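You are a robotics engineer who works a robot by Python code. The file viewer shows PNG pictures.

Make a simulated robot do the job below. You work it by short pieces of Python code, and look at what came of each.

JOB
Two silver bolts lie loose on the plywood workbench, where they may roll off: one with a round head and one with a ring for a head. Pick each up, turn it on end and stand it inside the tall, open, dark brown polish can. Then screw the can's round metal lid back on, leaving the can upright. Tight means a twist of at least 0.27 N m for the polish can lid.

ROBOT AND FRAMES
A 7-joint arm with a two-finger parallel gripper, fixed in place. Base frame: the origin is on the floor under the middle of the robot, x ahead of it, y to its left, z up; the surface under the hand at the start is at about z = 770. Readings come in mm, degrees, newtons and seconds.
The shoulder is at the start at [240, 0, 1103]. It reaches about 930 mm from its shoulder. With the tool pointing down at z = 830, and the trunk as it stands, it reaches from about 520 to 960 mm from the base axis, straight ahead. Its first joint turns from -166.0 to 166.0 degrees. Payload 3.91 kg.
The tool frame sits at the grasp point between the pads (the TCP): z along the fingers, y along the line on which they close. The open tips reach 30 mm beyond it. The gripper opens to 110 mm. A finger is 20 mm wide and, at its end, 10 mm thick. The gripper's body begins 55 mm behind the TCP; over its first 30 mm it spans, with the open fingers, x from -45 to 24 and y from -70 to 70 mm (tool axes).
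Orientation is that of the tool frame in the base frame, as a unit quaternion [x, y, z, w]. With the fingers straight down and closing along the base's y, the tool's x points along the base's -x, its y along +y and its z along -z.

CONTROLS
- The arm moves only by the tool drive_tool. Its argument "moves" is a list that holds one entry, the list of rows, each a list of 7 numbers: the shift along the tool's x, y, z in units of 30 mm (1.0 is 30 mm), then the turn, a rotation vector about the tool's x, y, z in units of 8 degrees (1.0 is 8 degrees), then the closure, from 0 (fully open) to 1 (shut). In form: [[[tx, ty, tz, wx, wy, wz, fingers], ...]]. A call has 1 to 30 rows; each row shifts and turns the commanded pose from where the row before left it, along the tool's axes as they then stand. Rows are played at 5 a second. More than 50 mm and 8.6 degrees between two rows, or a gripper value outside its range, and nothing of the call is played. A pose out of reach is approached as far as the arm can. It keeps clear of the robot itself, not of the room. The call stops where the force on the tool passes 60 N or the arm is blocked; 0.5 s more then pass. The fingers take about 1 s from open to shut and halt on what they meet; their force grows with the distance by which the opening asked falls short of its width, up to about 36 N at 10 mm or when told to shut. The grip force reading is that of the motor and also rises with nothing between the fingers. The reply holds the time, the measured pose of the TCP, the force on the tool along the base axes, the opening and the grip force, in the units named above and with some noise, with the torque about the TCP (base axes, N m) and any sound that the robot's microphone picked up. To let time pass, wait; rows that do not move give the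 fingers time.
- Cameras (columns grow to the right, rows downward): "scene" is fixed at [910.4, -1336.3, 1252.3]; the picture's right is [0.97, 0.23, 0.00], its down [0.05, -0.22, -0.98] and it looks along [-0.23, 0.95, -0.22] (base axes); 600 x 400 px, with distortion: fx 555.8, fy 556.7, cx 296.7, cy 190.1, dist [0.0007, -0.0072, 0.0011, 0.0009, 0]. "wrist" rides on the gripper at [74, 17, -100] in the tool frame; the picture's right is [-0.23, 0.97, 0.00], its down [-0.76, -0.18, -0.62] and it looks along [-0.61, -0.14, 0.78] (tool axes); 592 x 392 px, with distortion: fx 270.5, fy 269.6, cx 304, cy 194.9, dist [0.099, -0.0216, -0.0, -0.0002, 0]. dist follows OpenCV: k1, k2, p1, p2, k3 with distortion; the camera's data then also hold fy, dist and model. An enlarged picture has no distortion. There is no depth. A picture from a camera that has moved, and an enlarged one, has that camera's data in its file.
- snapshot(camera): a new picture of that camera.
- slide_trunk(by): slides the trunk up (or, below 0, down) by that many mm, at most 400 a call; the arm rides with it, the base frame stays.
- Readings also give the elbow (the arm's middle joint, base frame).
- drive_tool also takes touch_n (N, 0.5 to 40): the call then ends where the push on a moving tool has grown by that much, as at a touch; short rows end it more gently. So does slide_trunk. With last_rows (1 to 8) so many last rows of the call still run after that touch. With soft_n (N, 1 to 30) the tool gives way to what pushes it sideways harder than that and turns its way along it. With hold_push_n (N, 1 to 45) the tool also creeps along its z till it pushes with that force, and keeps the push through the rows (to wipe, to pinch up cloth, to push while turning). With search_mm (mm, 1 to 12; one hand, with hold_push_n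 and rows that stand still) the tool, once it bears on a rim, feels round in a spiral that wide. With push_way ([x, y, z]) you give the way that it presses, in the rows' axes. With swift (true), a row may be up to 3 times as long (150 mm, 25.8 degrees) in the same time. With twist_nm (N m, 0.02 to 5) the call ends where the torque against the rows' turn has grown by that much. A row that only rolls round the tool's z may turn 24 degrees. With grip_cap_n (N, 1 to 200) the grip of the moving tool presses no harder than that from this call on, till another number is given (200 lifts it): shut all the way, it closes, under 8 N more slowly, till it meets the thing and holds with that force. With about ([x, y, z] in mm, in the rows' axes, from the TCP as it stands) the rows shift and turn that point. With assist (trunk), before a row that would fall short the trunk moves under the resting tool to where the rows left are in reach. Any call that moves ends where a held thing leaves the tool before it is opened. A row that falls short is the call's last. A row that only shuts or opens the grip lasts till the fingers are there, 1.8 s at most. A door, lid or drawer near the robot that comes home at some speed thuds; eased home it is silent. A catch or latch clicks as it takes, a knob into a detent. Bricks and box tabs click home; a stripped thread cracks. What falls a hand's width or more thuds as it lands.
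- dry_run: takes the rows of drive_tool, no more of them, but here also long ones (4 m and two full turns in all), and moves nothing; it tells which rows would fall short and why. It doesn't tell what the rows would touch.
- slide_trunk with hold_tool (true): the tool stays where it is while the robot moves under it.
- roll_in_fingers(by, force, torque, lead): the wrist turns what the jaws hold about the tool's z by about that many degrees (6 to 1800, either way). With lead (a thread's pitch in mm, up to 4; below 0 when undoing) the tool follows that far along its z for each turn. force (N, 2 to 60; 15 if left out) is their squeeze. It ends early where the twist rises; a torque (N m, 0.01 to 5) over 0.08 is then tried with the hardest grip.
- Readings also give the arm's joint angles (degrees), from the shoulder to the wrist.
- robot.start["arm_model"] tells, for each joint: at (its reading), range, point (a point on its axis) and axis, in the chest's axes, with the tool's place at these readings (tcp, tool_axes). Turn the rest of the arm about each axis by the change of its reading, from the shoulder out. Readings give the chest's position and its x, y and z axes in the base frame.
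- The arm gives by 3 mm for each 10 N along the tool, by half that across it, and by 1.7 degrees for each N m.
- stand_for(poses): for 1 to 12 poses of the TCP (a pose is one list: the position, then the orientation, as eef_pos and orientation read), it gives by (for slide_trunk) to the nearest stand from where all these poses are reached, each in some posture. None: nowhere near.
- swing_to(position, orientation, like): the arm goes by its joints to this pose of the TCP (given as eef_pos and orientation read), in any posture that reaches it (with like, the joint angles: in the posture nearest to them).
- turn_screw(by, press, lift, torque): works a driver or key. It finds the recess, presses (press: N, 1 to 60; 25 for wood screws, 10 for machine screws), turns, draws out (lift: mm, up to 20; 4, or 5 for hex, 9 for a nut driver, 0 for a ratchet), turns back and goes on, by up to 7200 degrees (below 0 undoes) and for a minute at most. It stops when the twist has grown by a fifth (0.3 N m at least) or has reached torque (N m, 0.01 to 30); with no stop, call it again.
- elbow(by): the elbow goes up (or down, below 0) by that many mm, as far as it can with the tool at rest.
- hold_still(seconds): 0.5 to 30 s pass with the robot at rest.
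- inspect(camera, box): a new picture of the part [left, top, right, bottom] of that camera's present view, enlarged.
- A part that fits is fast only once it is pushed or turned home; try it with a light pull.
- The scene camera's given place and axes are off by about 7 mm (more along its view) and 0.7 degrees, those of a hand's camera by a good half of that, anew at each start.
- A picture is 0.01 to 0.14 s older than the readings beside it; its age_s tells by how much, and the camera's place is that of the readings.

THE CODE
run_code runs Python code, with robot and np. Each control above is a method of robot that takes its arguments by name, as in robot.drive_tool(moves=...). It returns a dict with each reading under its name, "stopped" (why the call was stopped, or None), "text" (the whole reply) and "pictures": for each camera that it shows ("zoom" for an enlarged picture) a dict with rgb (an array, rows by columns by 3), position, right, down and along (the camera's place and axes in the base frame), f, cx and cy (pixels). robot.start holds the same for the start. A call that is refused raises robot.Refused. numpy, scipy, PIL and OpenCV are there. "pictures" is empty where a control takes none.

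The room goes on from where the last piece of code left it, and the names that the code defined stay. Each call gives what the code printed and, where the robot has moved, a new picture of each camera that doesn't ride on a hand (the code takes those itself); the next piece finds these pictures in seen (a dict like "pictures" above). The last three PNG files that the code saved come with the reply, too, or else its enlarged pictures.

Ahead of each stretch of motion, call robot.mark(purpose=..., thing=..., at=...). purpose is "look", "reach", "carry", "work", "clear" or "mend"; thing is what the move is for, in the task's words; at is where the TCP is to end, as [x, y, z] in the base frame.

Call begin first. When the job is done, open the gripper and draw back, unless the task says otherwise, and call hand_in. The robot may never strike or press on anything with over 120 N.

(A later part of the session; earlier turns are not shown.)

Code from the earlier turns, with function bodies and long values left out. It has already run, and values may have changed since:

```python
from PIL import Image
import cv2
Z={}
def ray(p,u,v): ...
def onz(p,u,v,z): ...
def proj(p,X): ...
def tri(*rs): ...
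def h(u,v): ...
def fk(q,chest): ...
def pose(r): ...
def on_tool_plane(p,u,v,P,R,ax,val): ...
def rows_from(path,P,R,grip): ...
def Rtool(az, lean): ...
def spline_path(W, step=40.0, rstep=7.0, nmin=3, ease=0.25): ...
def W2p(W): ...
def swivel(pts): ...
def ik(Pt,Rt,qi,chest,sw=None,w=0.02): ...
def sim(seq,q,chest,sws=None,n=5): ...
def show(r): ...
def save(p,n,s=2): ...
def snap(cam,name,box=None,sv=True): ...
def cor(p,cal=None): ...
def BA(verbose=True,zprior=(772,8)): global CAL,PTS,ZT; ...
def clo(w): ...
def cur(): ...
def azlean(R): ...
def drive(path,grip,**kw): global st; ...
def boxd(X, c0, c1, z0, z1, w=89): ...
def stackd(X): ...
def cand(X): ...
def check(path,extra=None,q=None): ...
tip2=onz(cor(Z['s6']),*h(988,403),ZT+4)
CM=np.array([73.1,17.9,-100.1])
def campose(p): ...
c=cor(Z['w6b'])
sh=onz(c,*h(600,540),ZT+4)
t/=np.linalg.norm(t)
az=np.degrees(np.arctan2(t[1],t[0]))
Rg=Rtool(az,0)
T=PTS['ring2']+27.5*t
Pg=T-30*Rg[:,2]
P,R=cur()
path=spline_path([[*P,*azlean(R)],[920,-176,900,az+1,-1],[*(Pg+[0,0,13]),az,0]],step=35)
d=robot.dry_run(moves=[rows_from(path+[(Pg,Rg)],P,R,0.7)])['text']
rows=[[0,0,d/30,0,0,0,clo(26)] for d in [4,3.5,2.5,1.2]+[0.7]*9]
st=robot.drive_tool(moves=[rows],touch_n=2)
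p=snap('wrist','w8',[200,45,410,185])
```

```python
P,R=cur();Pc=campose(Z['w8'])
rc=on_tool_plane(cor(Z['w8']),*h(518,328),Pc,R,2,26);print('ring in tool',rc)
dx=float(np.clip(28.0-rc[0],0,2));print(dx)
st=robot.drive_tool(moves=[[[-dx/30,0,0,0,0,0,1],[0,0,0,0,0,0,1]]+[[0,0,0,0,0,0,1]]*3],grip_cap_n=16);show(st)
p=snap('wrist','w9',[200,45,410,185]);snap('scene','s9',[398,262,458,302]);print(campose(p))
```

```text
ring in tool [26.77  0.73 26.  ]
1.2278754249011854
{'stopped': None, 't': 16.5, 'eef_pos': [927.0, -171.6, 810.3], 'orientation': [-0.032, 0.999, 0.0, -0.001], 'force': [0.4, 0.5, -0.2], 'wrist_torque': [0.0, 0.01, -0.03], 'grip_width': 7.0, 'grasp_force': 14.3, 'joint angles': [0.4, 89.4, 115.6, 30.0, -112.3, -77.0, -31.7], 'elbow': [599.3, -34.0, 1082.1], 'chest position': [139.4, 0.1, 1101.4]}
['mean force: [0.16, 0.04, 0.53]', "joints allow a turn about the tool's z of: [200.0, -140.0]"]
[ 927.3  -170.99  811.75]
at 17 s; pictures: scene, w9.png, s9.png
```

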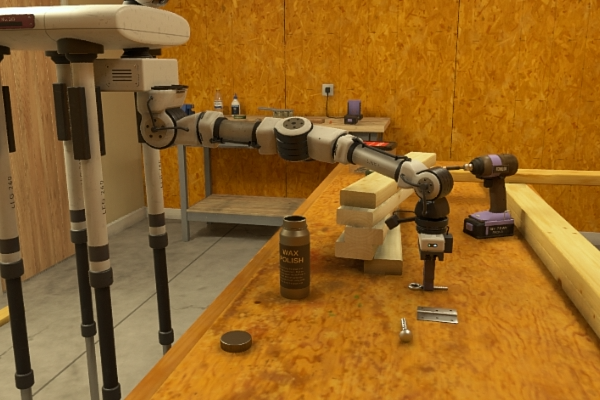

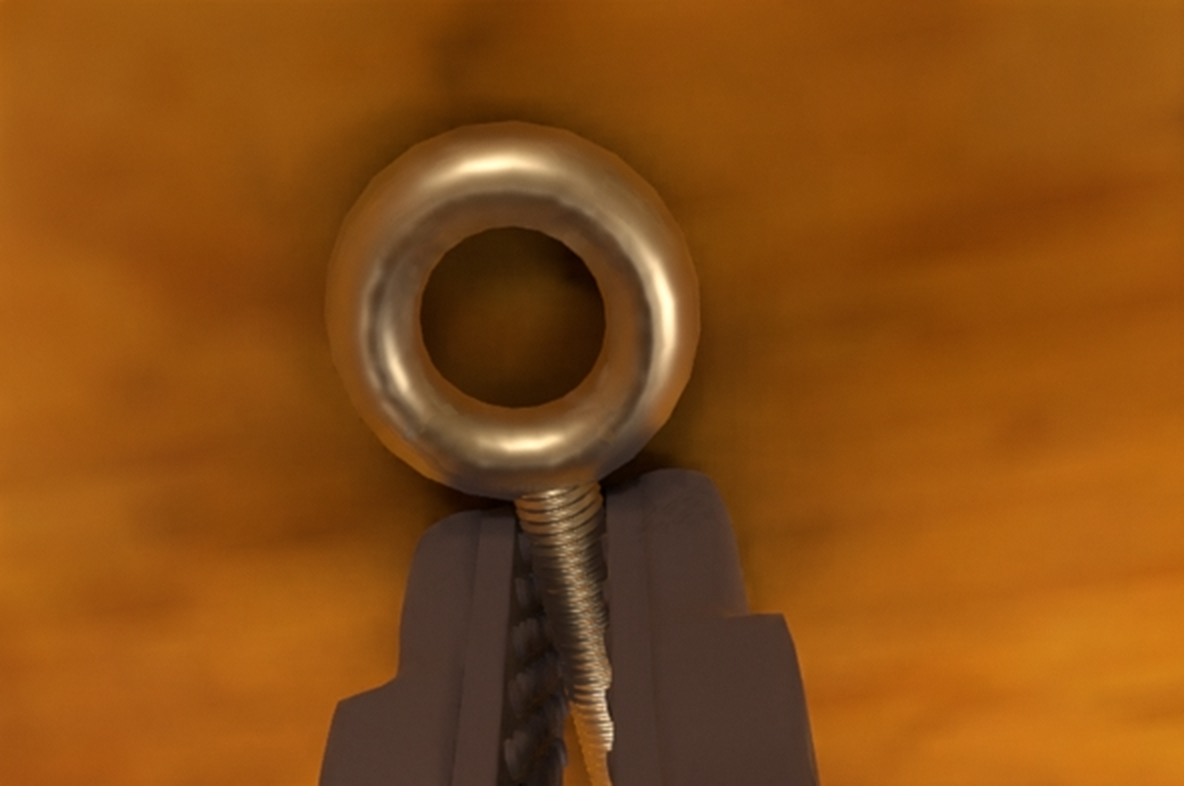

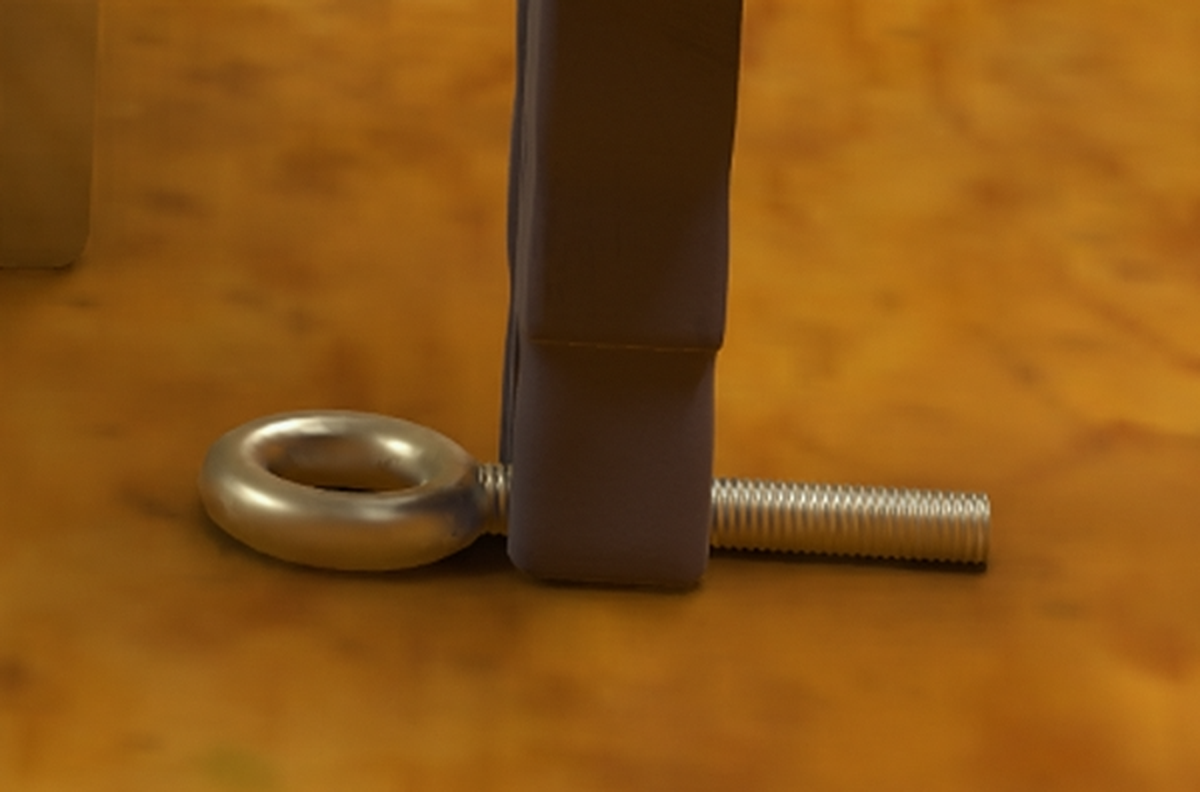

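```python
robot.mark(purpose='carry',thing='bolt with a ring for a head',at=[641,-237,962])
P,R=cur()
drive([(P+[-d*.1,-d*.1,d],R) for d in (4,12,22,31,36)],1)
p=snap('wrist','w10',[200,45,410,185]);snap('scene','s10',[398,250,458,290]);
a=Z['w9']['rgb'].mean(2);b=Z['w10']['rgb'].mean(2)
Image.fromarray(np.stack([a,b,b],2).astype(np.uint8)).resize((1184,786),Image.LANCZOS).save('cmp.png')
```

```text
{'stopped': None, 't': 18.0, 'eef_pos': [923.4, -173.4, 846.3], 'orientation': [-0.032, 0.999, 0.0, -0.001], 'force': [-0.3, 0.1, -0.3], 'wrist_torque': [0.02, -0.02, -0.01], 'grip_width': 6.7, 'grasp_force': 13.8, 'joint angles': [-2.0, 93.2, 114.0, 35.8, -111.6, -78.9, -34.7], 'elbow': [602.4, -18.6, 1105.9], 'chest position': [139.4, 0.2, 1101.4]}
["joints allow a turn about the tool's z of: [200.0, -140.0]"]
err [0.  1.8 0. ] [0. 0. 0.]
at 18 s; pictures: scene, w10.png, s10.png, cmp.png
```

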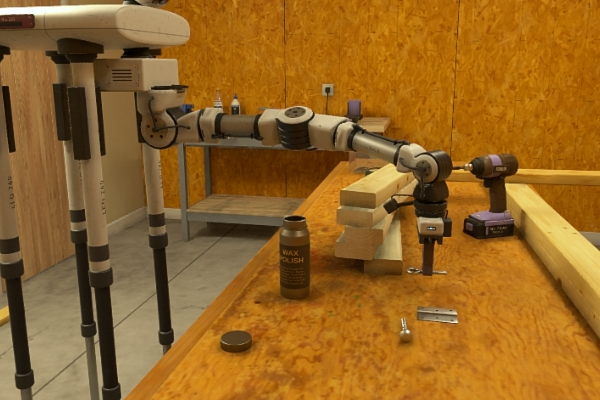

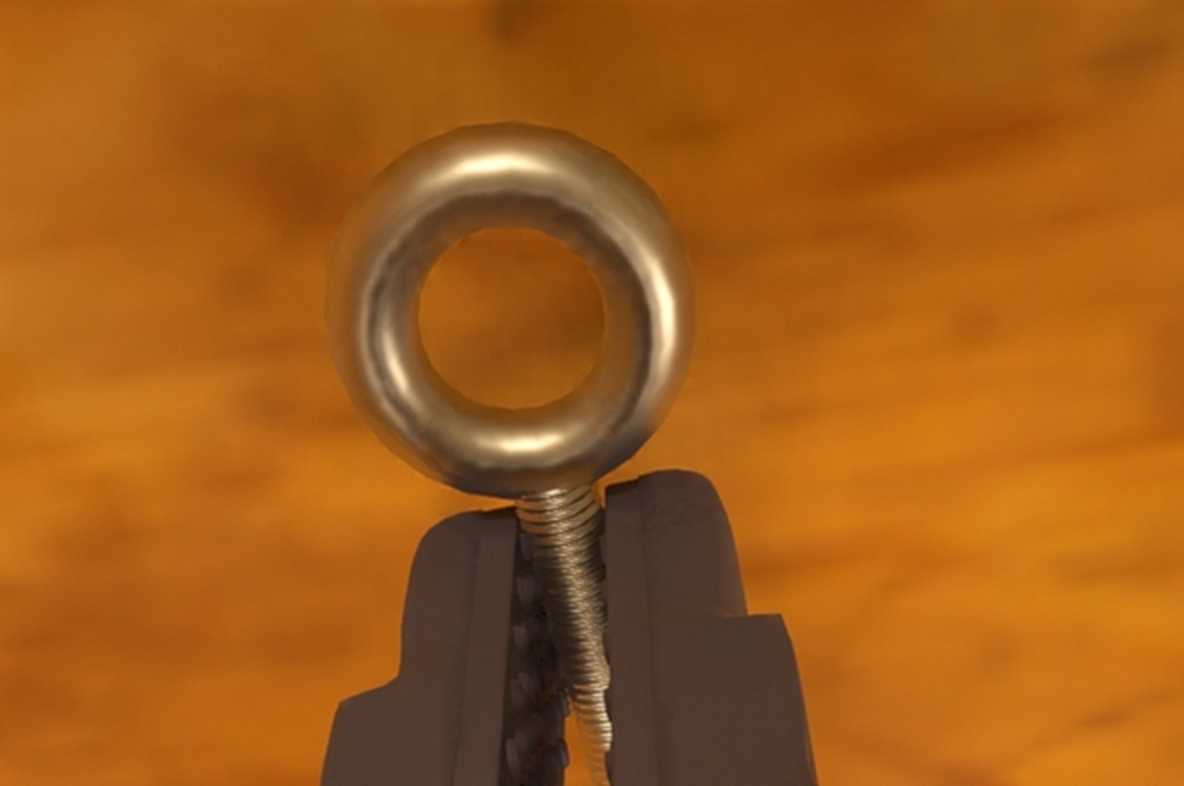

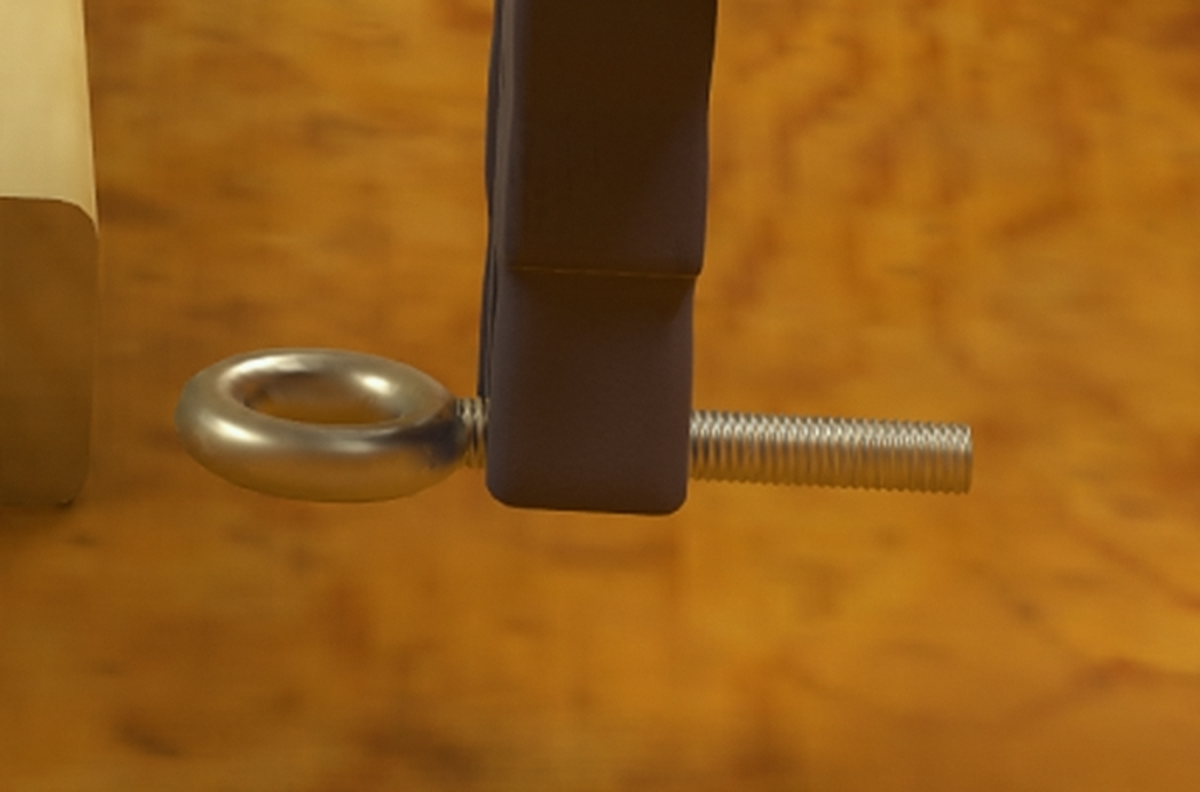

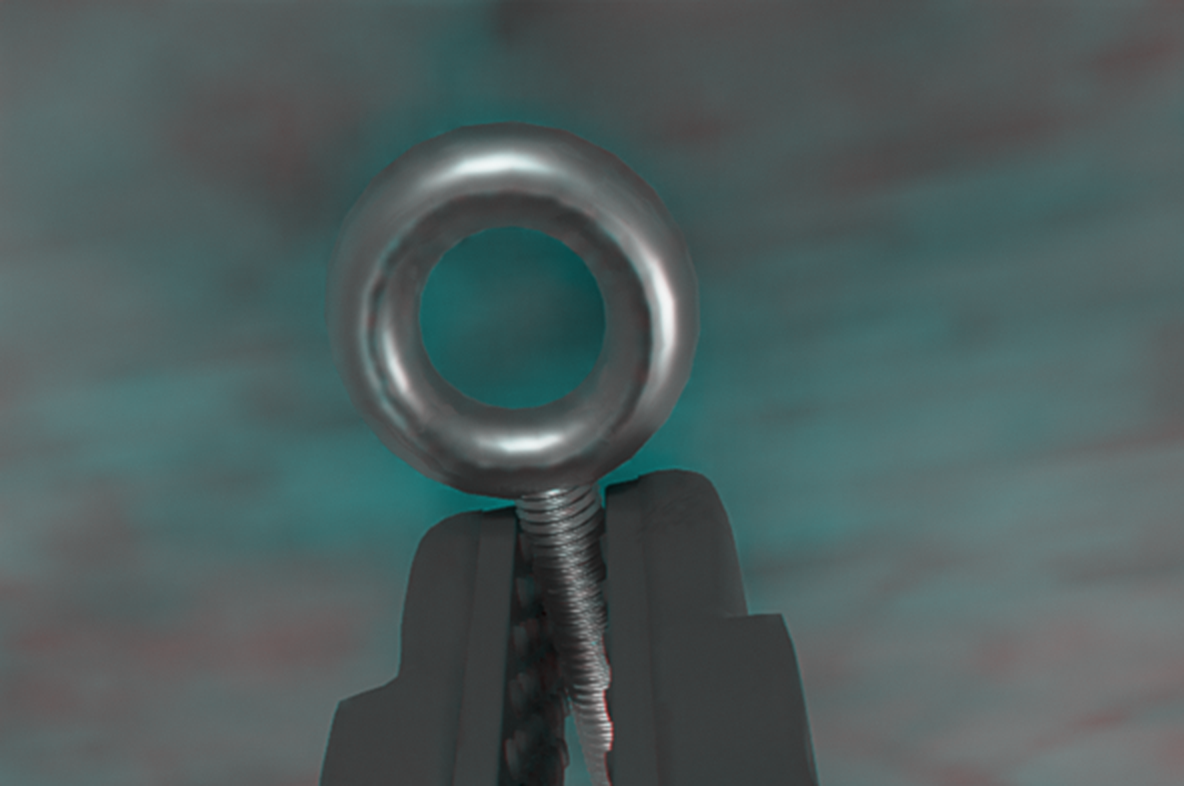

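```python
ZT=780.;MOUTH=np.array([649.5,-261.5,948.])
ringT=np.array([27.5,0,26]);tipT=np.array([-41.5,0,26])
azd=110;Rd=Rtool(azd,-90)
Pd=MOUTH+[0,0,16]-Rd@tipT;print(Pd)
P,R=cur();a0,l0=azlean(R)
path=spline_path([[*P,a0,l0],[900,-205,910,12,-5],[845,-255,985,36,-23],[760,-272,1026,66,-50],[668,-246,1028,100,-80],[*Pd,azd,-90]],step=32,rstep=7.)
print(len(path));check(path+[(Pd-[0,0,44],Rd)],[tipT,ringT])
print(robot.dry_run(moves=[rows_from(path+[(Pd-[0,0,44],Rd)],P,R,1)])['text'])
```

```text
[ 640.61 -237.07 1005.5 ]
23
[ 920 -178  856] [ 5 -1] q [  -2   94  114   36 -112  -80  -36] e0.0 hand-stack 42 arm-stack 60 hand-can 159 arm-can 166 low 46
[ 914 -187  875] [ 7 -2] q [  -1   96  113   36 -113  -83  -39] e0.0 hand-stack 61 arm-stack 77 hand-can 155 arm-can 171 low 65
[ 904 -201  902] [11 -4] q [   0   97  112   36 -115  -86  -43] e0.0 hand-stack 77 arm-stack 100 hand-can 155 arm-can 179 low 91
[ 891 -215  927] [16 -7] q [   1   99  111   34 -118  -91  -48] e0.0 hand-stack 84 arm-stack 116 hand-can 159 arm-can 185 low 116
[ 878 -230  947] [ 21 -12] q [   3   99  110   32 -121  -95  -54] e0.0 hand-stack 99 arm-stack 128 hand-can 165 arm-can 189 low 133
[ 866 -241  964] [ 27 -16] q [   3  100  108   31 -124  -97  -60] e0.0 hand-stack 112 arm-stack 135 hand-can 156 arm-can 194 low 147
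[ 854 -251  977] [ 32 -20] q [   2  100  106   33 -127  -98  -67] e0.0 hand-stack 107 arm-stack 140 hand-can 145 arm-can 202 low 159
[ 841 -257  988] [ 38 -24] q [  -2  101  104   39 -131  -97  -75] e0.0 hand-stack 102 arm-stack 143 hand-can 132 arm-can 202 low 167
[ 826 -261  998] [ 43 -29] q [  -6  102  102   45 -135  -94  -82] e0.0 hand-stack 100 arm-stack 145 hand-can 120 arm-can 197 low 176
[ 812 -265 1008] [ 48 -34] q [ -10  102  100   52 -139  -90  -89] e0.0 hand-stack 102 arm-stack 141 hand-can 110 arm-can 191 low 183
[ 797 -268 1016] [ 53 -38] q [ -15  102   98   60 -142  -85  -95] e0.0 hand-stack 108 arm-stack 135 hand-can 101 arm-can 183 low 190
[ 782 -271 1022] [ 58 -43] q [ -20  101   96   67 -145  -79 -101] e0.0 hand-stack 115 arm-stack 127 hand-can 92 arm-can 173 low 194
[ 767 -272 1025] [ 63 -48] q [ -25  101   94   75 -147  -72 -105] e0.0 hand-stack 116 arm-stack 118 hand-can 82 arm-can 161 low 197
[ 753 -272 1026] [ 69 -52] q [ -30   99   93   83 -148  -64 -109] e0.0 hand-stack 112 arm-stack 108 hand-can 73 arm-can 147 low 198
[ 738 -270 1027] [ 74 -57] q [ -34   98   93   90 -149  -56 -112] e0.0 hand-stack 108 arm-stack 99 hand-can 66 arm-can 134 low 198
[ 724 -266 1027] [ 79 -61] q [ -39   96   92   98 -149  -48 -114] e0.0 hand-stack 103 arm-stack 88 hand-can 59 arm-can 122 low 198
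[ 710 -261 1028] [ 84 -66] q [ -44   95   92  105 -149  -39 -116] e0.0 hand-stack 90 arm-stack 76 hand-can 47 arm-can 111 low 199
[ 696 -256 1028] [ 90 -71] q [ -48   93   93  112 -149  -30 -117] e0.0 hand-stack 79 arm-stack 64 hand-can 39 arm-can 103 low 200
[ 682 -251 1028] [ 95 -75] q [ -52   91   94  118 -148  -21 -118] e0.0 hand-stack 69 arm-stack 59 hand-can 34 arm-can 97 low 201
[ 668 -246 1028] [100 -80] q [ -55   89   96  124 -147  -12 -118] e0.0 hand-stack 62 arm-stack 63 hand-can 34 arm-can 92 low 203
[ 655 -242 1021] [105 -85] q [ -58   86   99  130 -145   -3 -116] e0.0 hand-stack 56 arm-stack 69 hand-can 29 arm-can 86 low 197
[ 645 -239 1011] [108 -88] q [ -60   81  101  132 -143    2 -113] e0.0 hand-stack 55 arm-stack 76 hand-can 20 arm-can 81 low 187
[ 641 -237 1006] [110 -90] q [ -61   79  103  134 -141    4 -112] e0.0 hand-stack 56 arm-stack 82 hand-can 16 arm-can 80 low 180
[ 641 -237  962] [110 -90] q [ -63   72  107  131 -137    1 -108] e0.0 hand-stack 49 arm-stack 68 hand-can 0 arm-can 63 low 136
every row is in reach
at 18 s; pictures: scene
```

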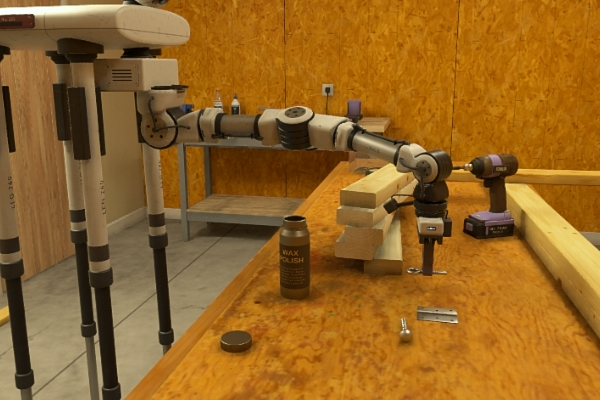

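```python
azd=105;Rd=Rtool(azd,-90)
Pd=MOUTH+[0,0,18]-Rd@tipT;print(Pd)
path=spline_path([[*P,a0,l0],[900,-205,910,12,-5],[845,-255,985,35,-23],[760,-272,1028,63,-50],[670,-246,1031,95,-80],[*Pd,azd,-90]],step=32,rstep=7.)
d=robot.dry_run(moves=[rows_from(path+[(Pd-[0,0,46],Rd)],P,R,1)])['text'];print(d)
assert d=='every row is in reach'
drive(path,1)
snap('wrist','w11');snap('wrist','w11z',[200,50,425,260]);snap('scene','s11',[245,160,350,235]);
```

```text
[ 642.77 -236.39 1007.5 ]
every row is in reach
{'stopped': None, 't': 23.1, 'eef_pos': [643.4, -236.5, 1006.5], 'orientation': [0.56, -0.43, 0.563, 0.431], 'force': [0.7, -0.2, -0.4], 'wrist_torque': [0.05, -0.02, -0.01], 'grip_width': 6.7, 'grasp_force': 14.0, 'joint angles': [-62.1, 72.6, 99.3, 130.8, -123.8, -7.1, -127.1], 'elbow': [430.8, 286.3, 989.3], 'chest position': [139.4, 0.1, 1101.0]}
["joints allow a turn about the tool's z of: [320.0, -80.0]"]
err [ 0.63 -0.11 -1.  ] [-0.21 -0.14  0.05]
at 23 s; pictures: scene, w11.png, w11z.png, s11.png
```

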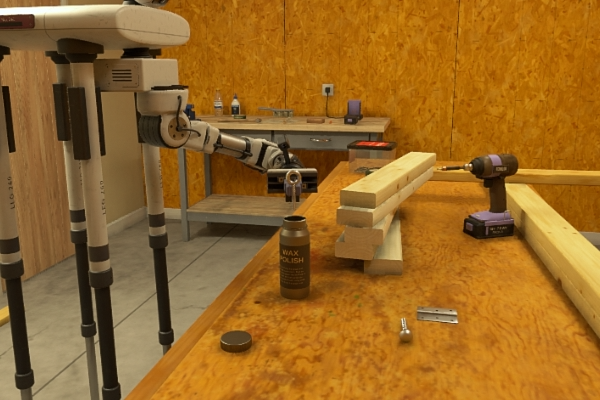

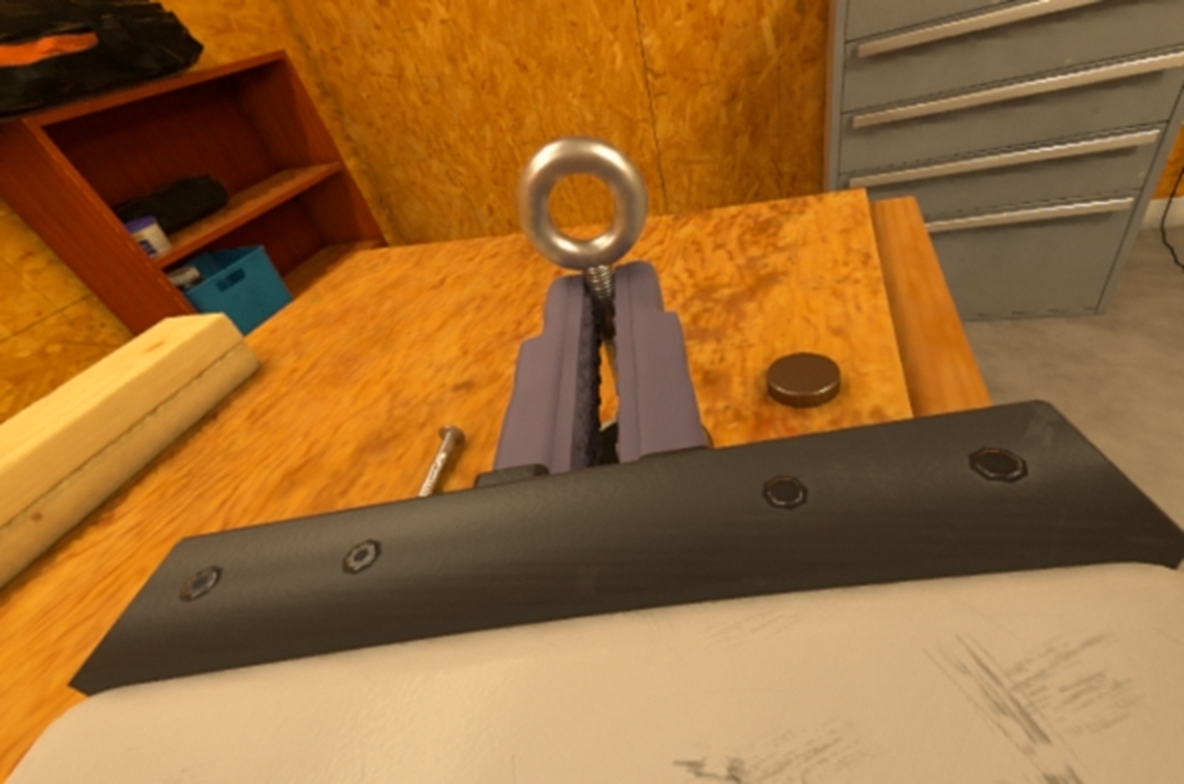

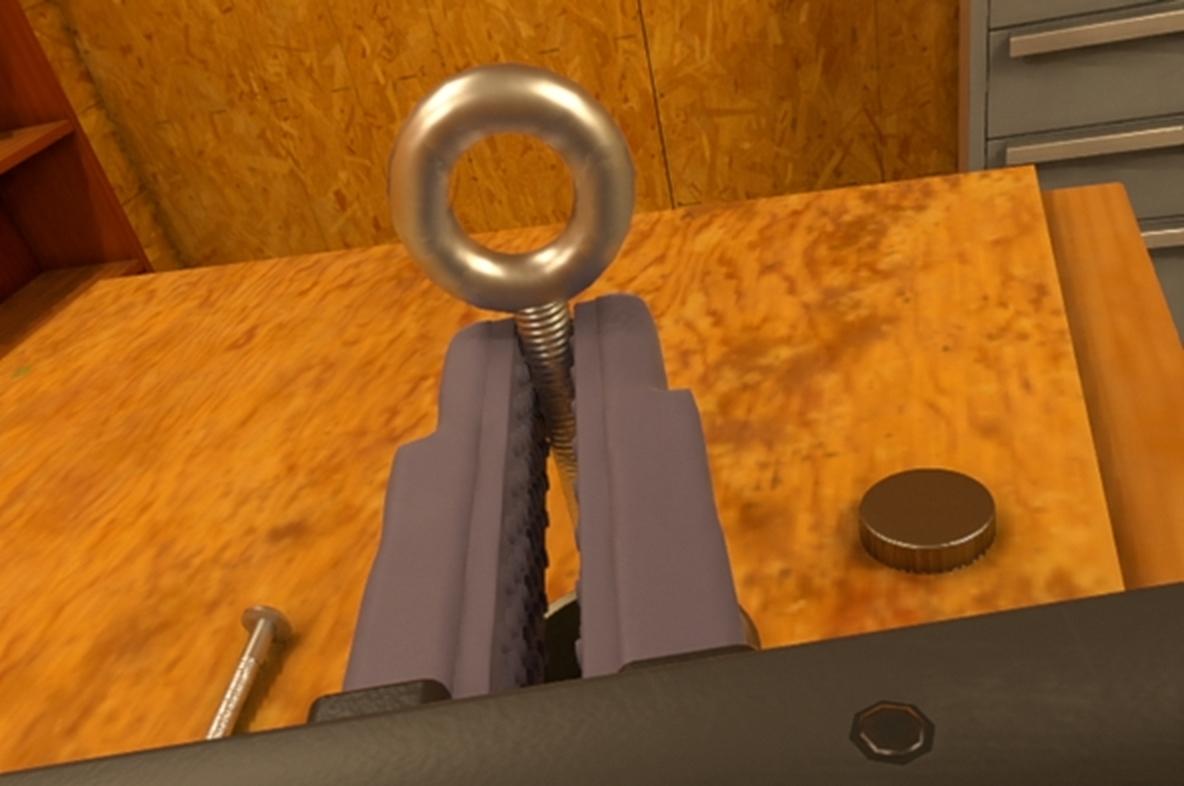

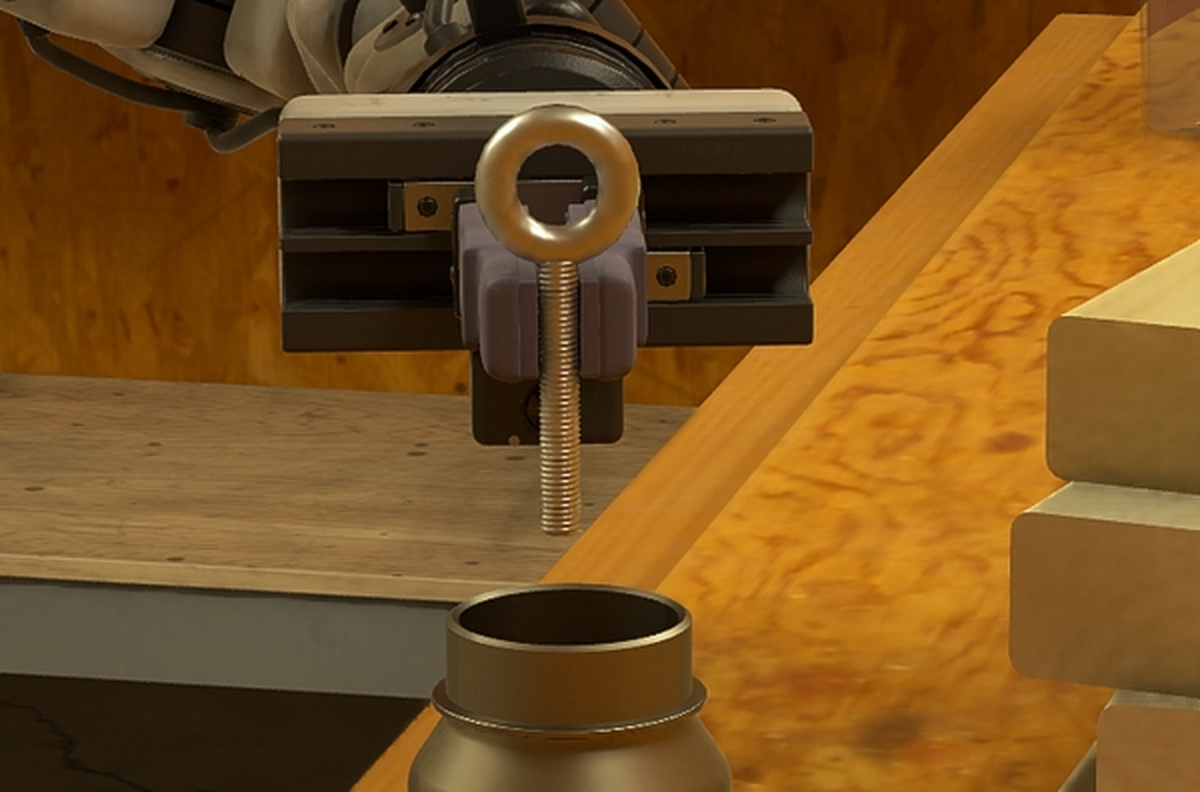

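```python
def circ(c,r,n=48):
    a=np.linspace(0,2*np.pi,n,endpoint=False);return np.array(c)+np.stack([r*np.cos(a),r*np.sin(a),0*a],1)
def overlay(name,sets,out='ov'):
    p=Z[name];im=np.array(Image.fromarray(p['rgb']).resize((p['rgb'].shape[1]*2,p['rgb'].shape[0]*2),Image.LANCZOS))
    for X,col in zip(sets,[(0,255,0),(0,255,255),(255,0,255),(255,255,255)]*3):
        for u,v in (proj(cor(p),X)+.5)*2-.5:
            if abs(u)<5000 and abs(v)<5000: cv2.circle(im,(int(round(u)),int(round(v))),1,col,-1)
    Image.fromarray(im).save(out+'.png')
P,R=cur()
print((proj(cor(Z['s11']),[P+R@tipT,P+R@ringT,MOUTH])+.5)*2-.5)
e=onz(cor(Z['w11z']),*h(563,606),948);print('rim inner pt radius',np.linalg.norm((e-MOUTH)[:2]),e)
Pt=MOUTH+[0,0,14.5]-Rd@np.array([0,0,26])+1.5*np.array([.97,.23,0]);print(Pt)
robot.mark(purpose='carry',thing='bolt with a ring for a head',at=Pt.tolist())
drive([(P+(Pt-P)*np.array([min(1,3*s),min(1,3*s),s]),Rd) for s in (.12,.33,.56,.77,.92,1)],1)
snap('wrist','w12',[200,50,425,260]);snap('scene','s12',[255,180,335,235]);overlay('w12',[circ(MOUTH,21.35),circ(MOUTH,23.9)])
```

```text
[[572.25 535.33]
 [569.98 188.98]
 [569.23 619.18]]
rim inner pt radius 21.52306021577296 [ 666.05 -275.26  948.  ]
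[ 644.23 -236.04  962.5 ]
{'stopped': None, 't': 24.6, 'eef_pos': [643.1, -236.3, 963.6], 'orientation': [0.562, -0.432, 0.561, 0.429], 'force': [-0.2, 0.3, -1.3], 'wrist_torque': [-0.01, 0.0, 0.03], 'grip_width': 6.7, 'grasp_force': 13.8, 'joint angles': [-64.1, 65.3, 102.9, 128.2, -121.2, -11.1, -121.9], 'elbow': [412.2, 274.8, 944.0], 'chest position': [139.5, 0.1, 1101.0]}
["joints allow a turn about the tool's z of: [310.0, -90.0]"]
err [-1.13 -0.26  1.1 ] [ 0.24 -0.08  0.05]
at 25 s; pictures: scene, w12.png, s12.png, ov.png
```

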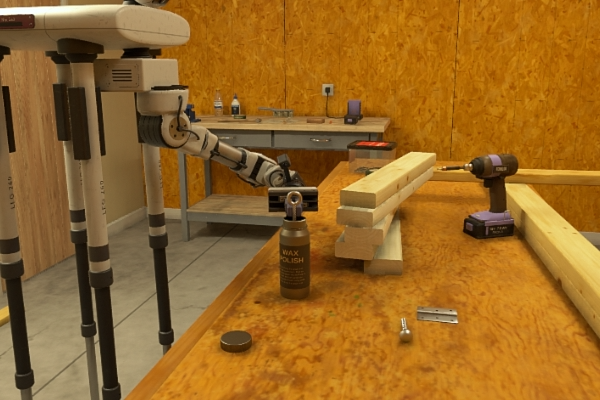

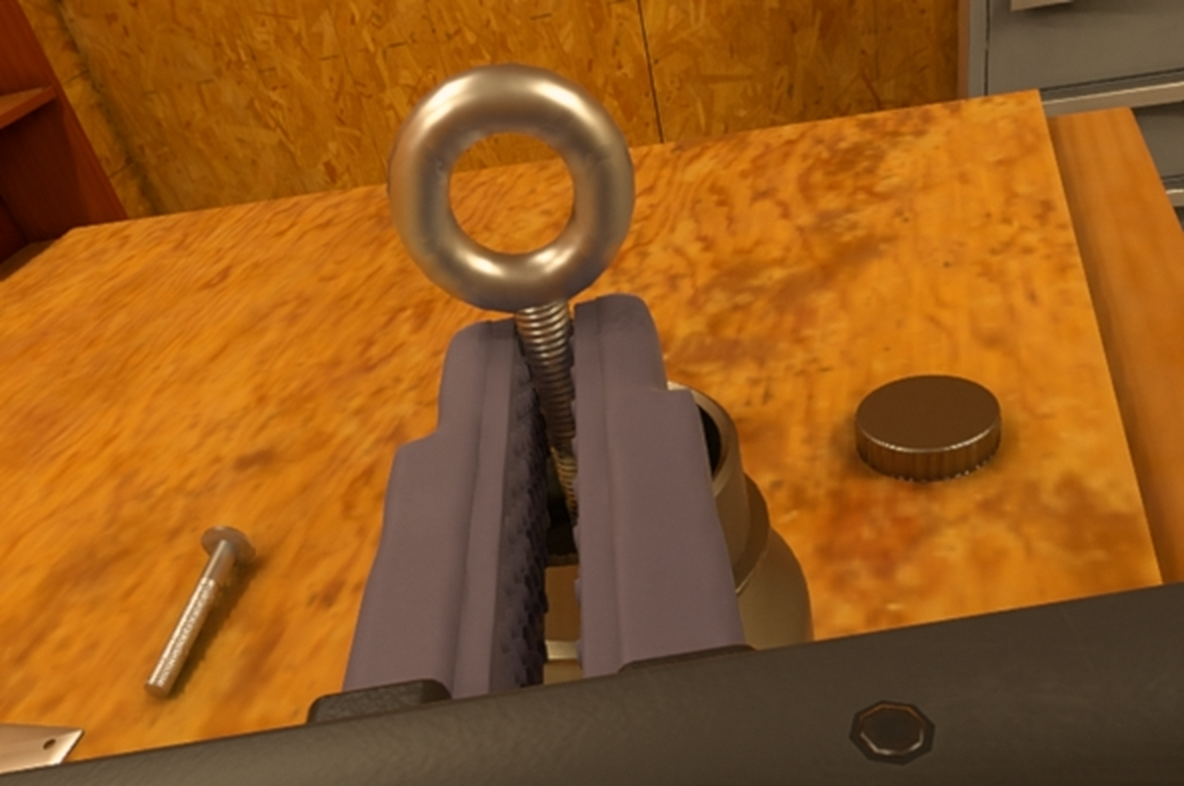

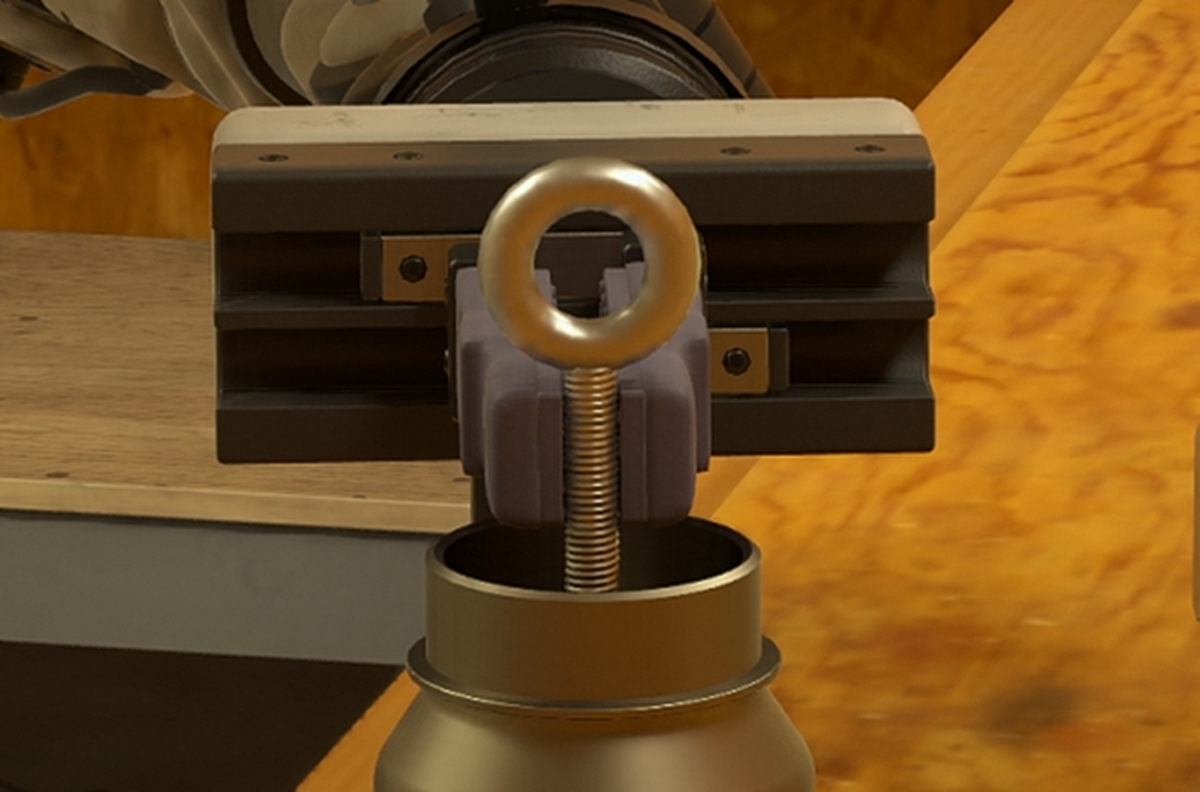

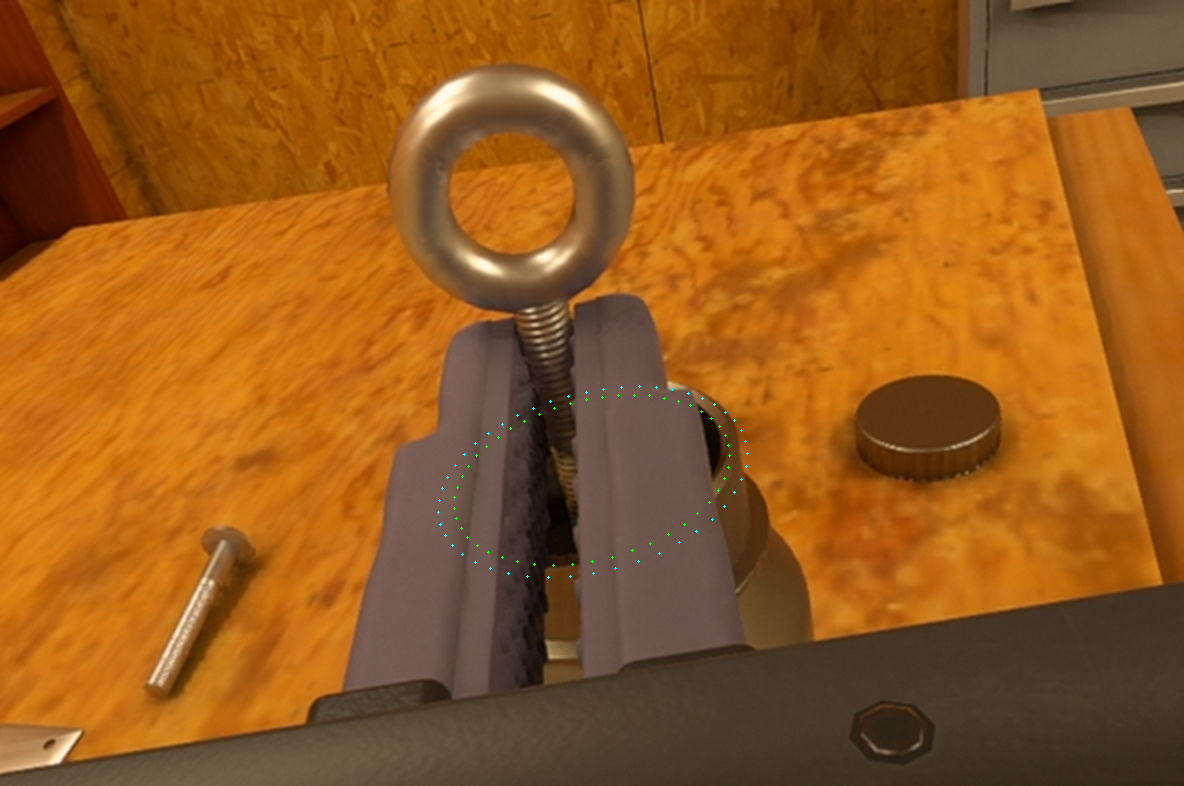

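```python
robot.mark(purpose='clear',thing='bolt with a ring for a head',at=st['eef_pos'])
st=robot.drive_tool(moves=[[[0,0,0,0,0,0,clo(42)]]]);show(st)
snap('wrist','w13',[200,110,440,270]);snap('scene','s13',[235,185,355,305]);overlay('w13',[circ(MOUTH,21.35),circ(MOUTH,23.9)])
```

```text
{'stopped': None, 't': 25.6, 'eef_pos': [643.1, -236.2, 963.7], 'orientation': [0.561, -0.432, 0.561, 0.428], 'force': [0.4, -0.1, 0.6], 'wrist_torque': [0.01, -0.01, 0.01], 'grip_width': 41.7, 'grasp_force': 0.0, 'joint angles': [-64.1, 65.3, 102.9, 128.2, -121.2, -11.1, -121.9], 'elbow': [412.2, 274.8, 944.0], 'chest position': [139.4, 0.1, 1101.0]}
['mean force: [0.17, 0.24, 0.07]', "joints allow a turn about the tool's z of: [310.0, -90.0]", 'heard: thud']
at 26 s; pictures: scene, w13.png, s13.png, ov.png
```

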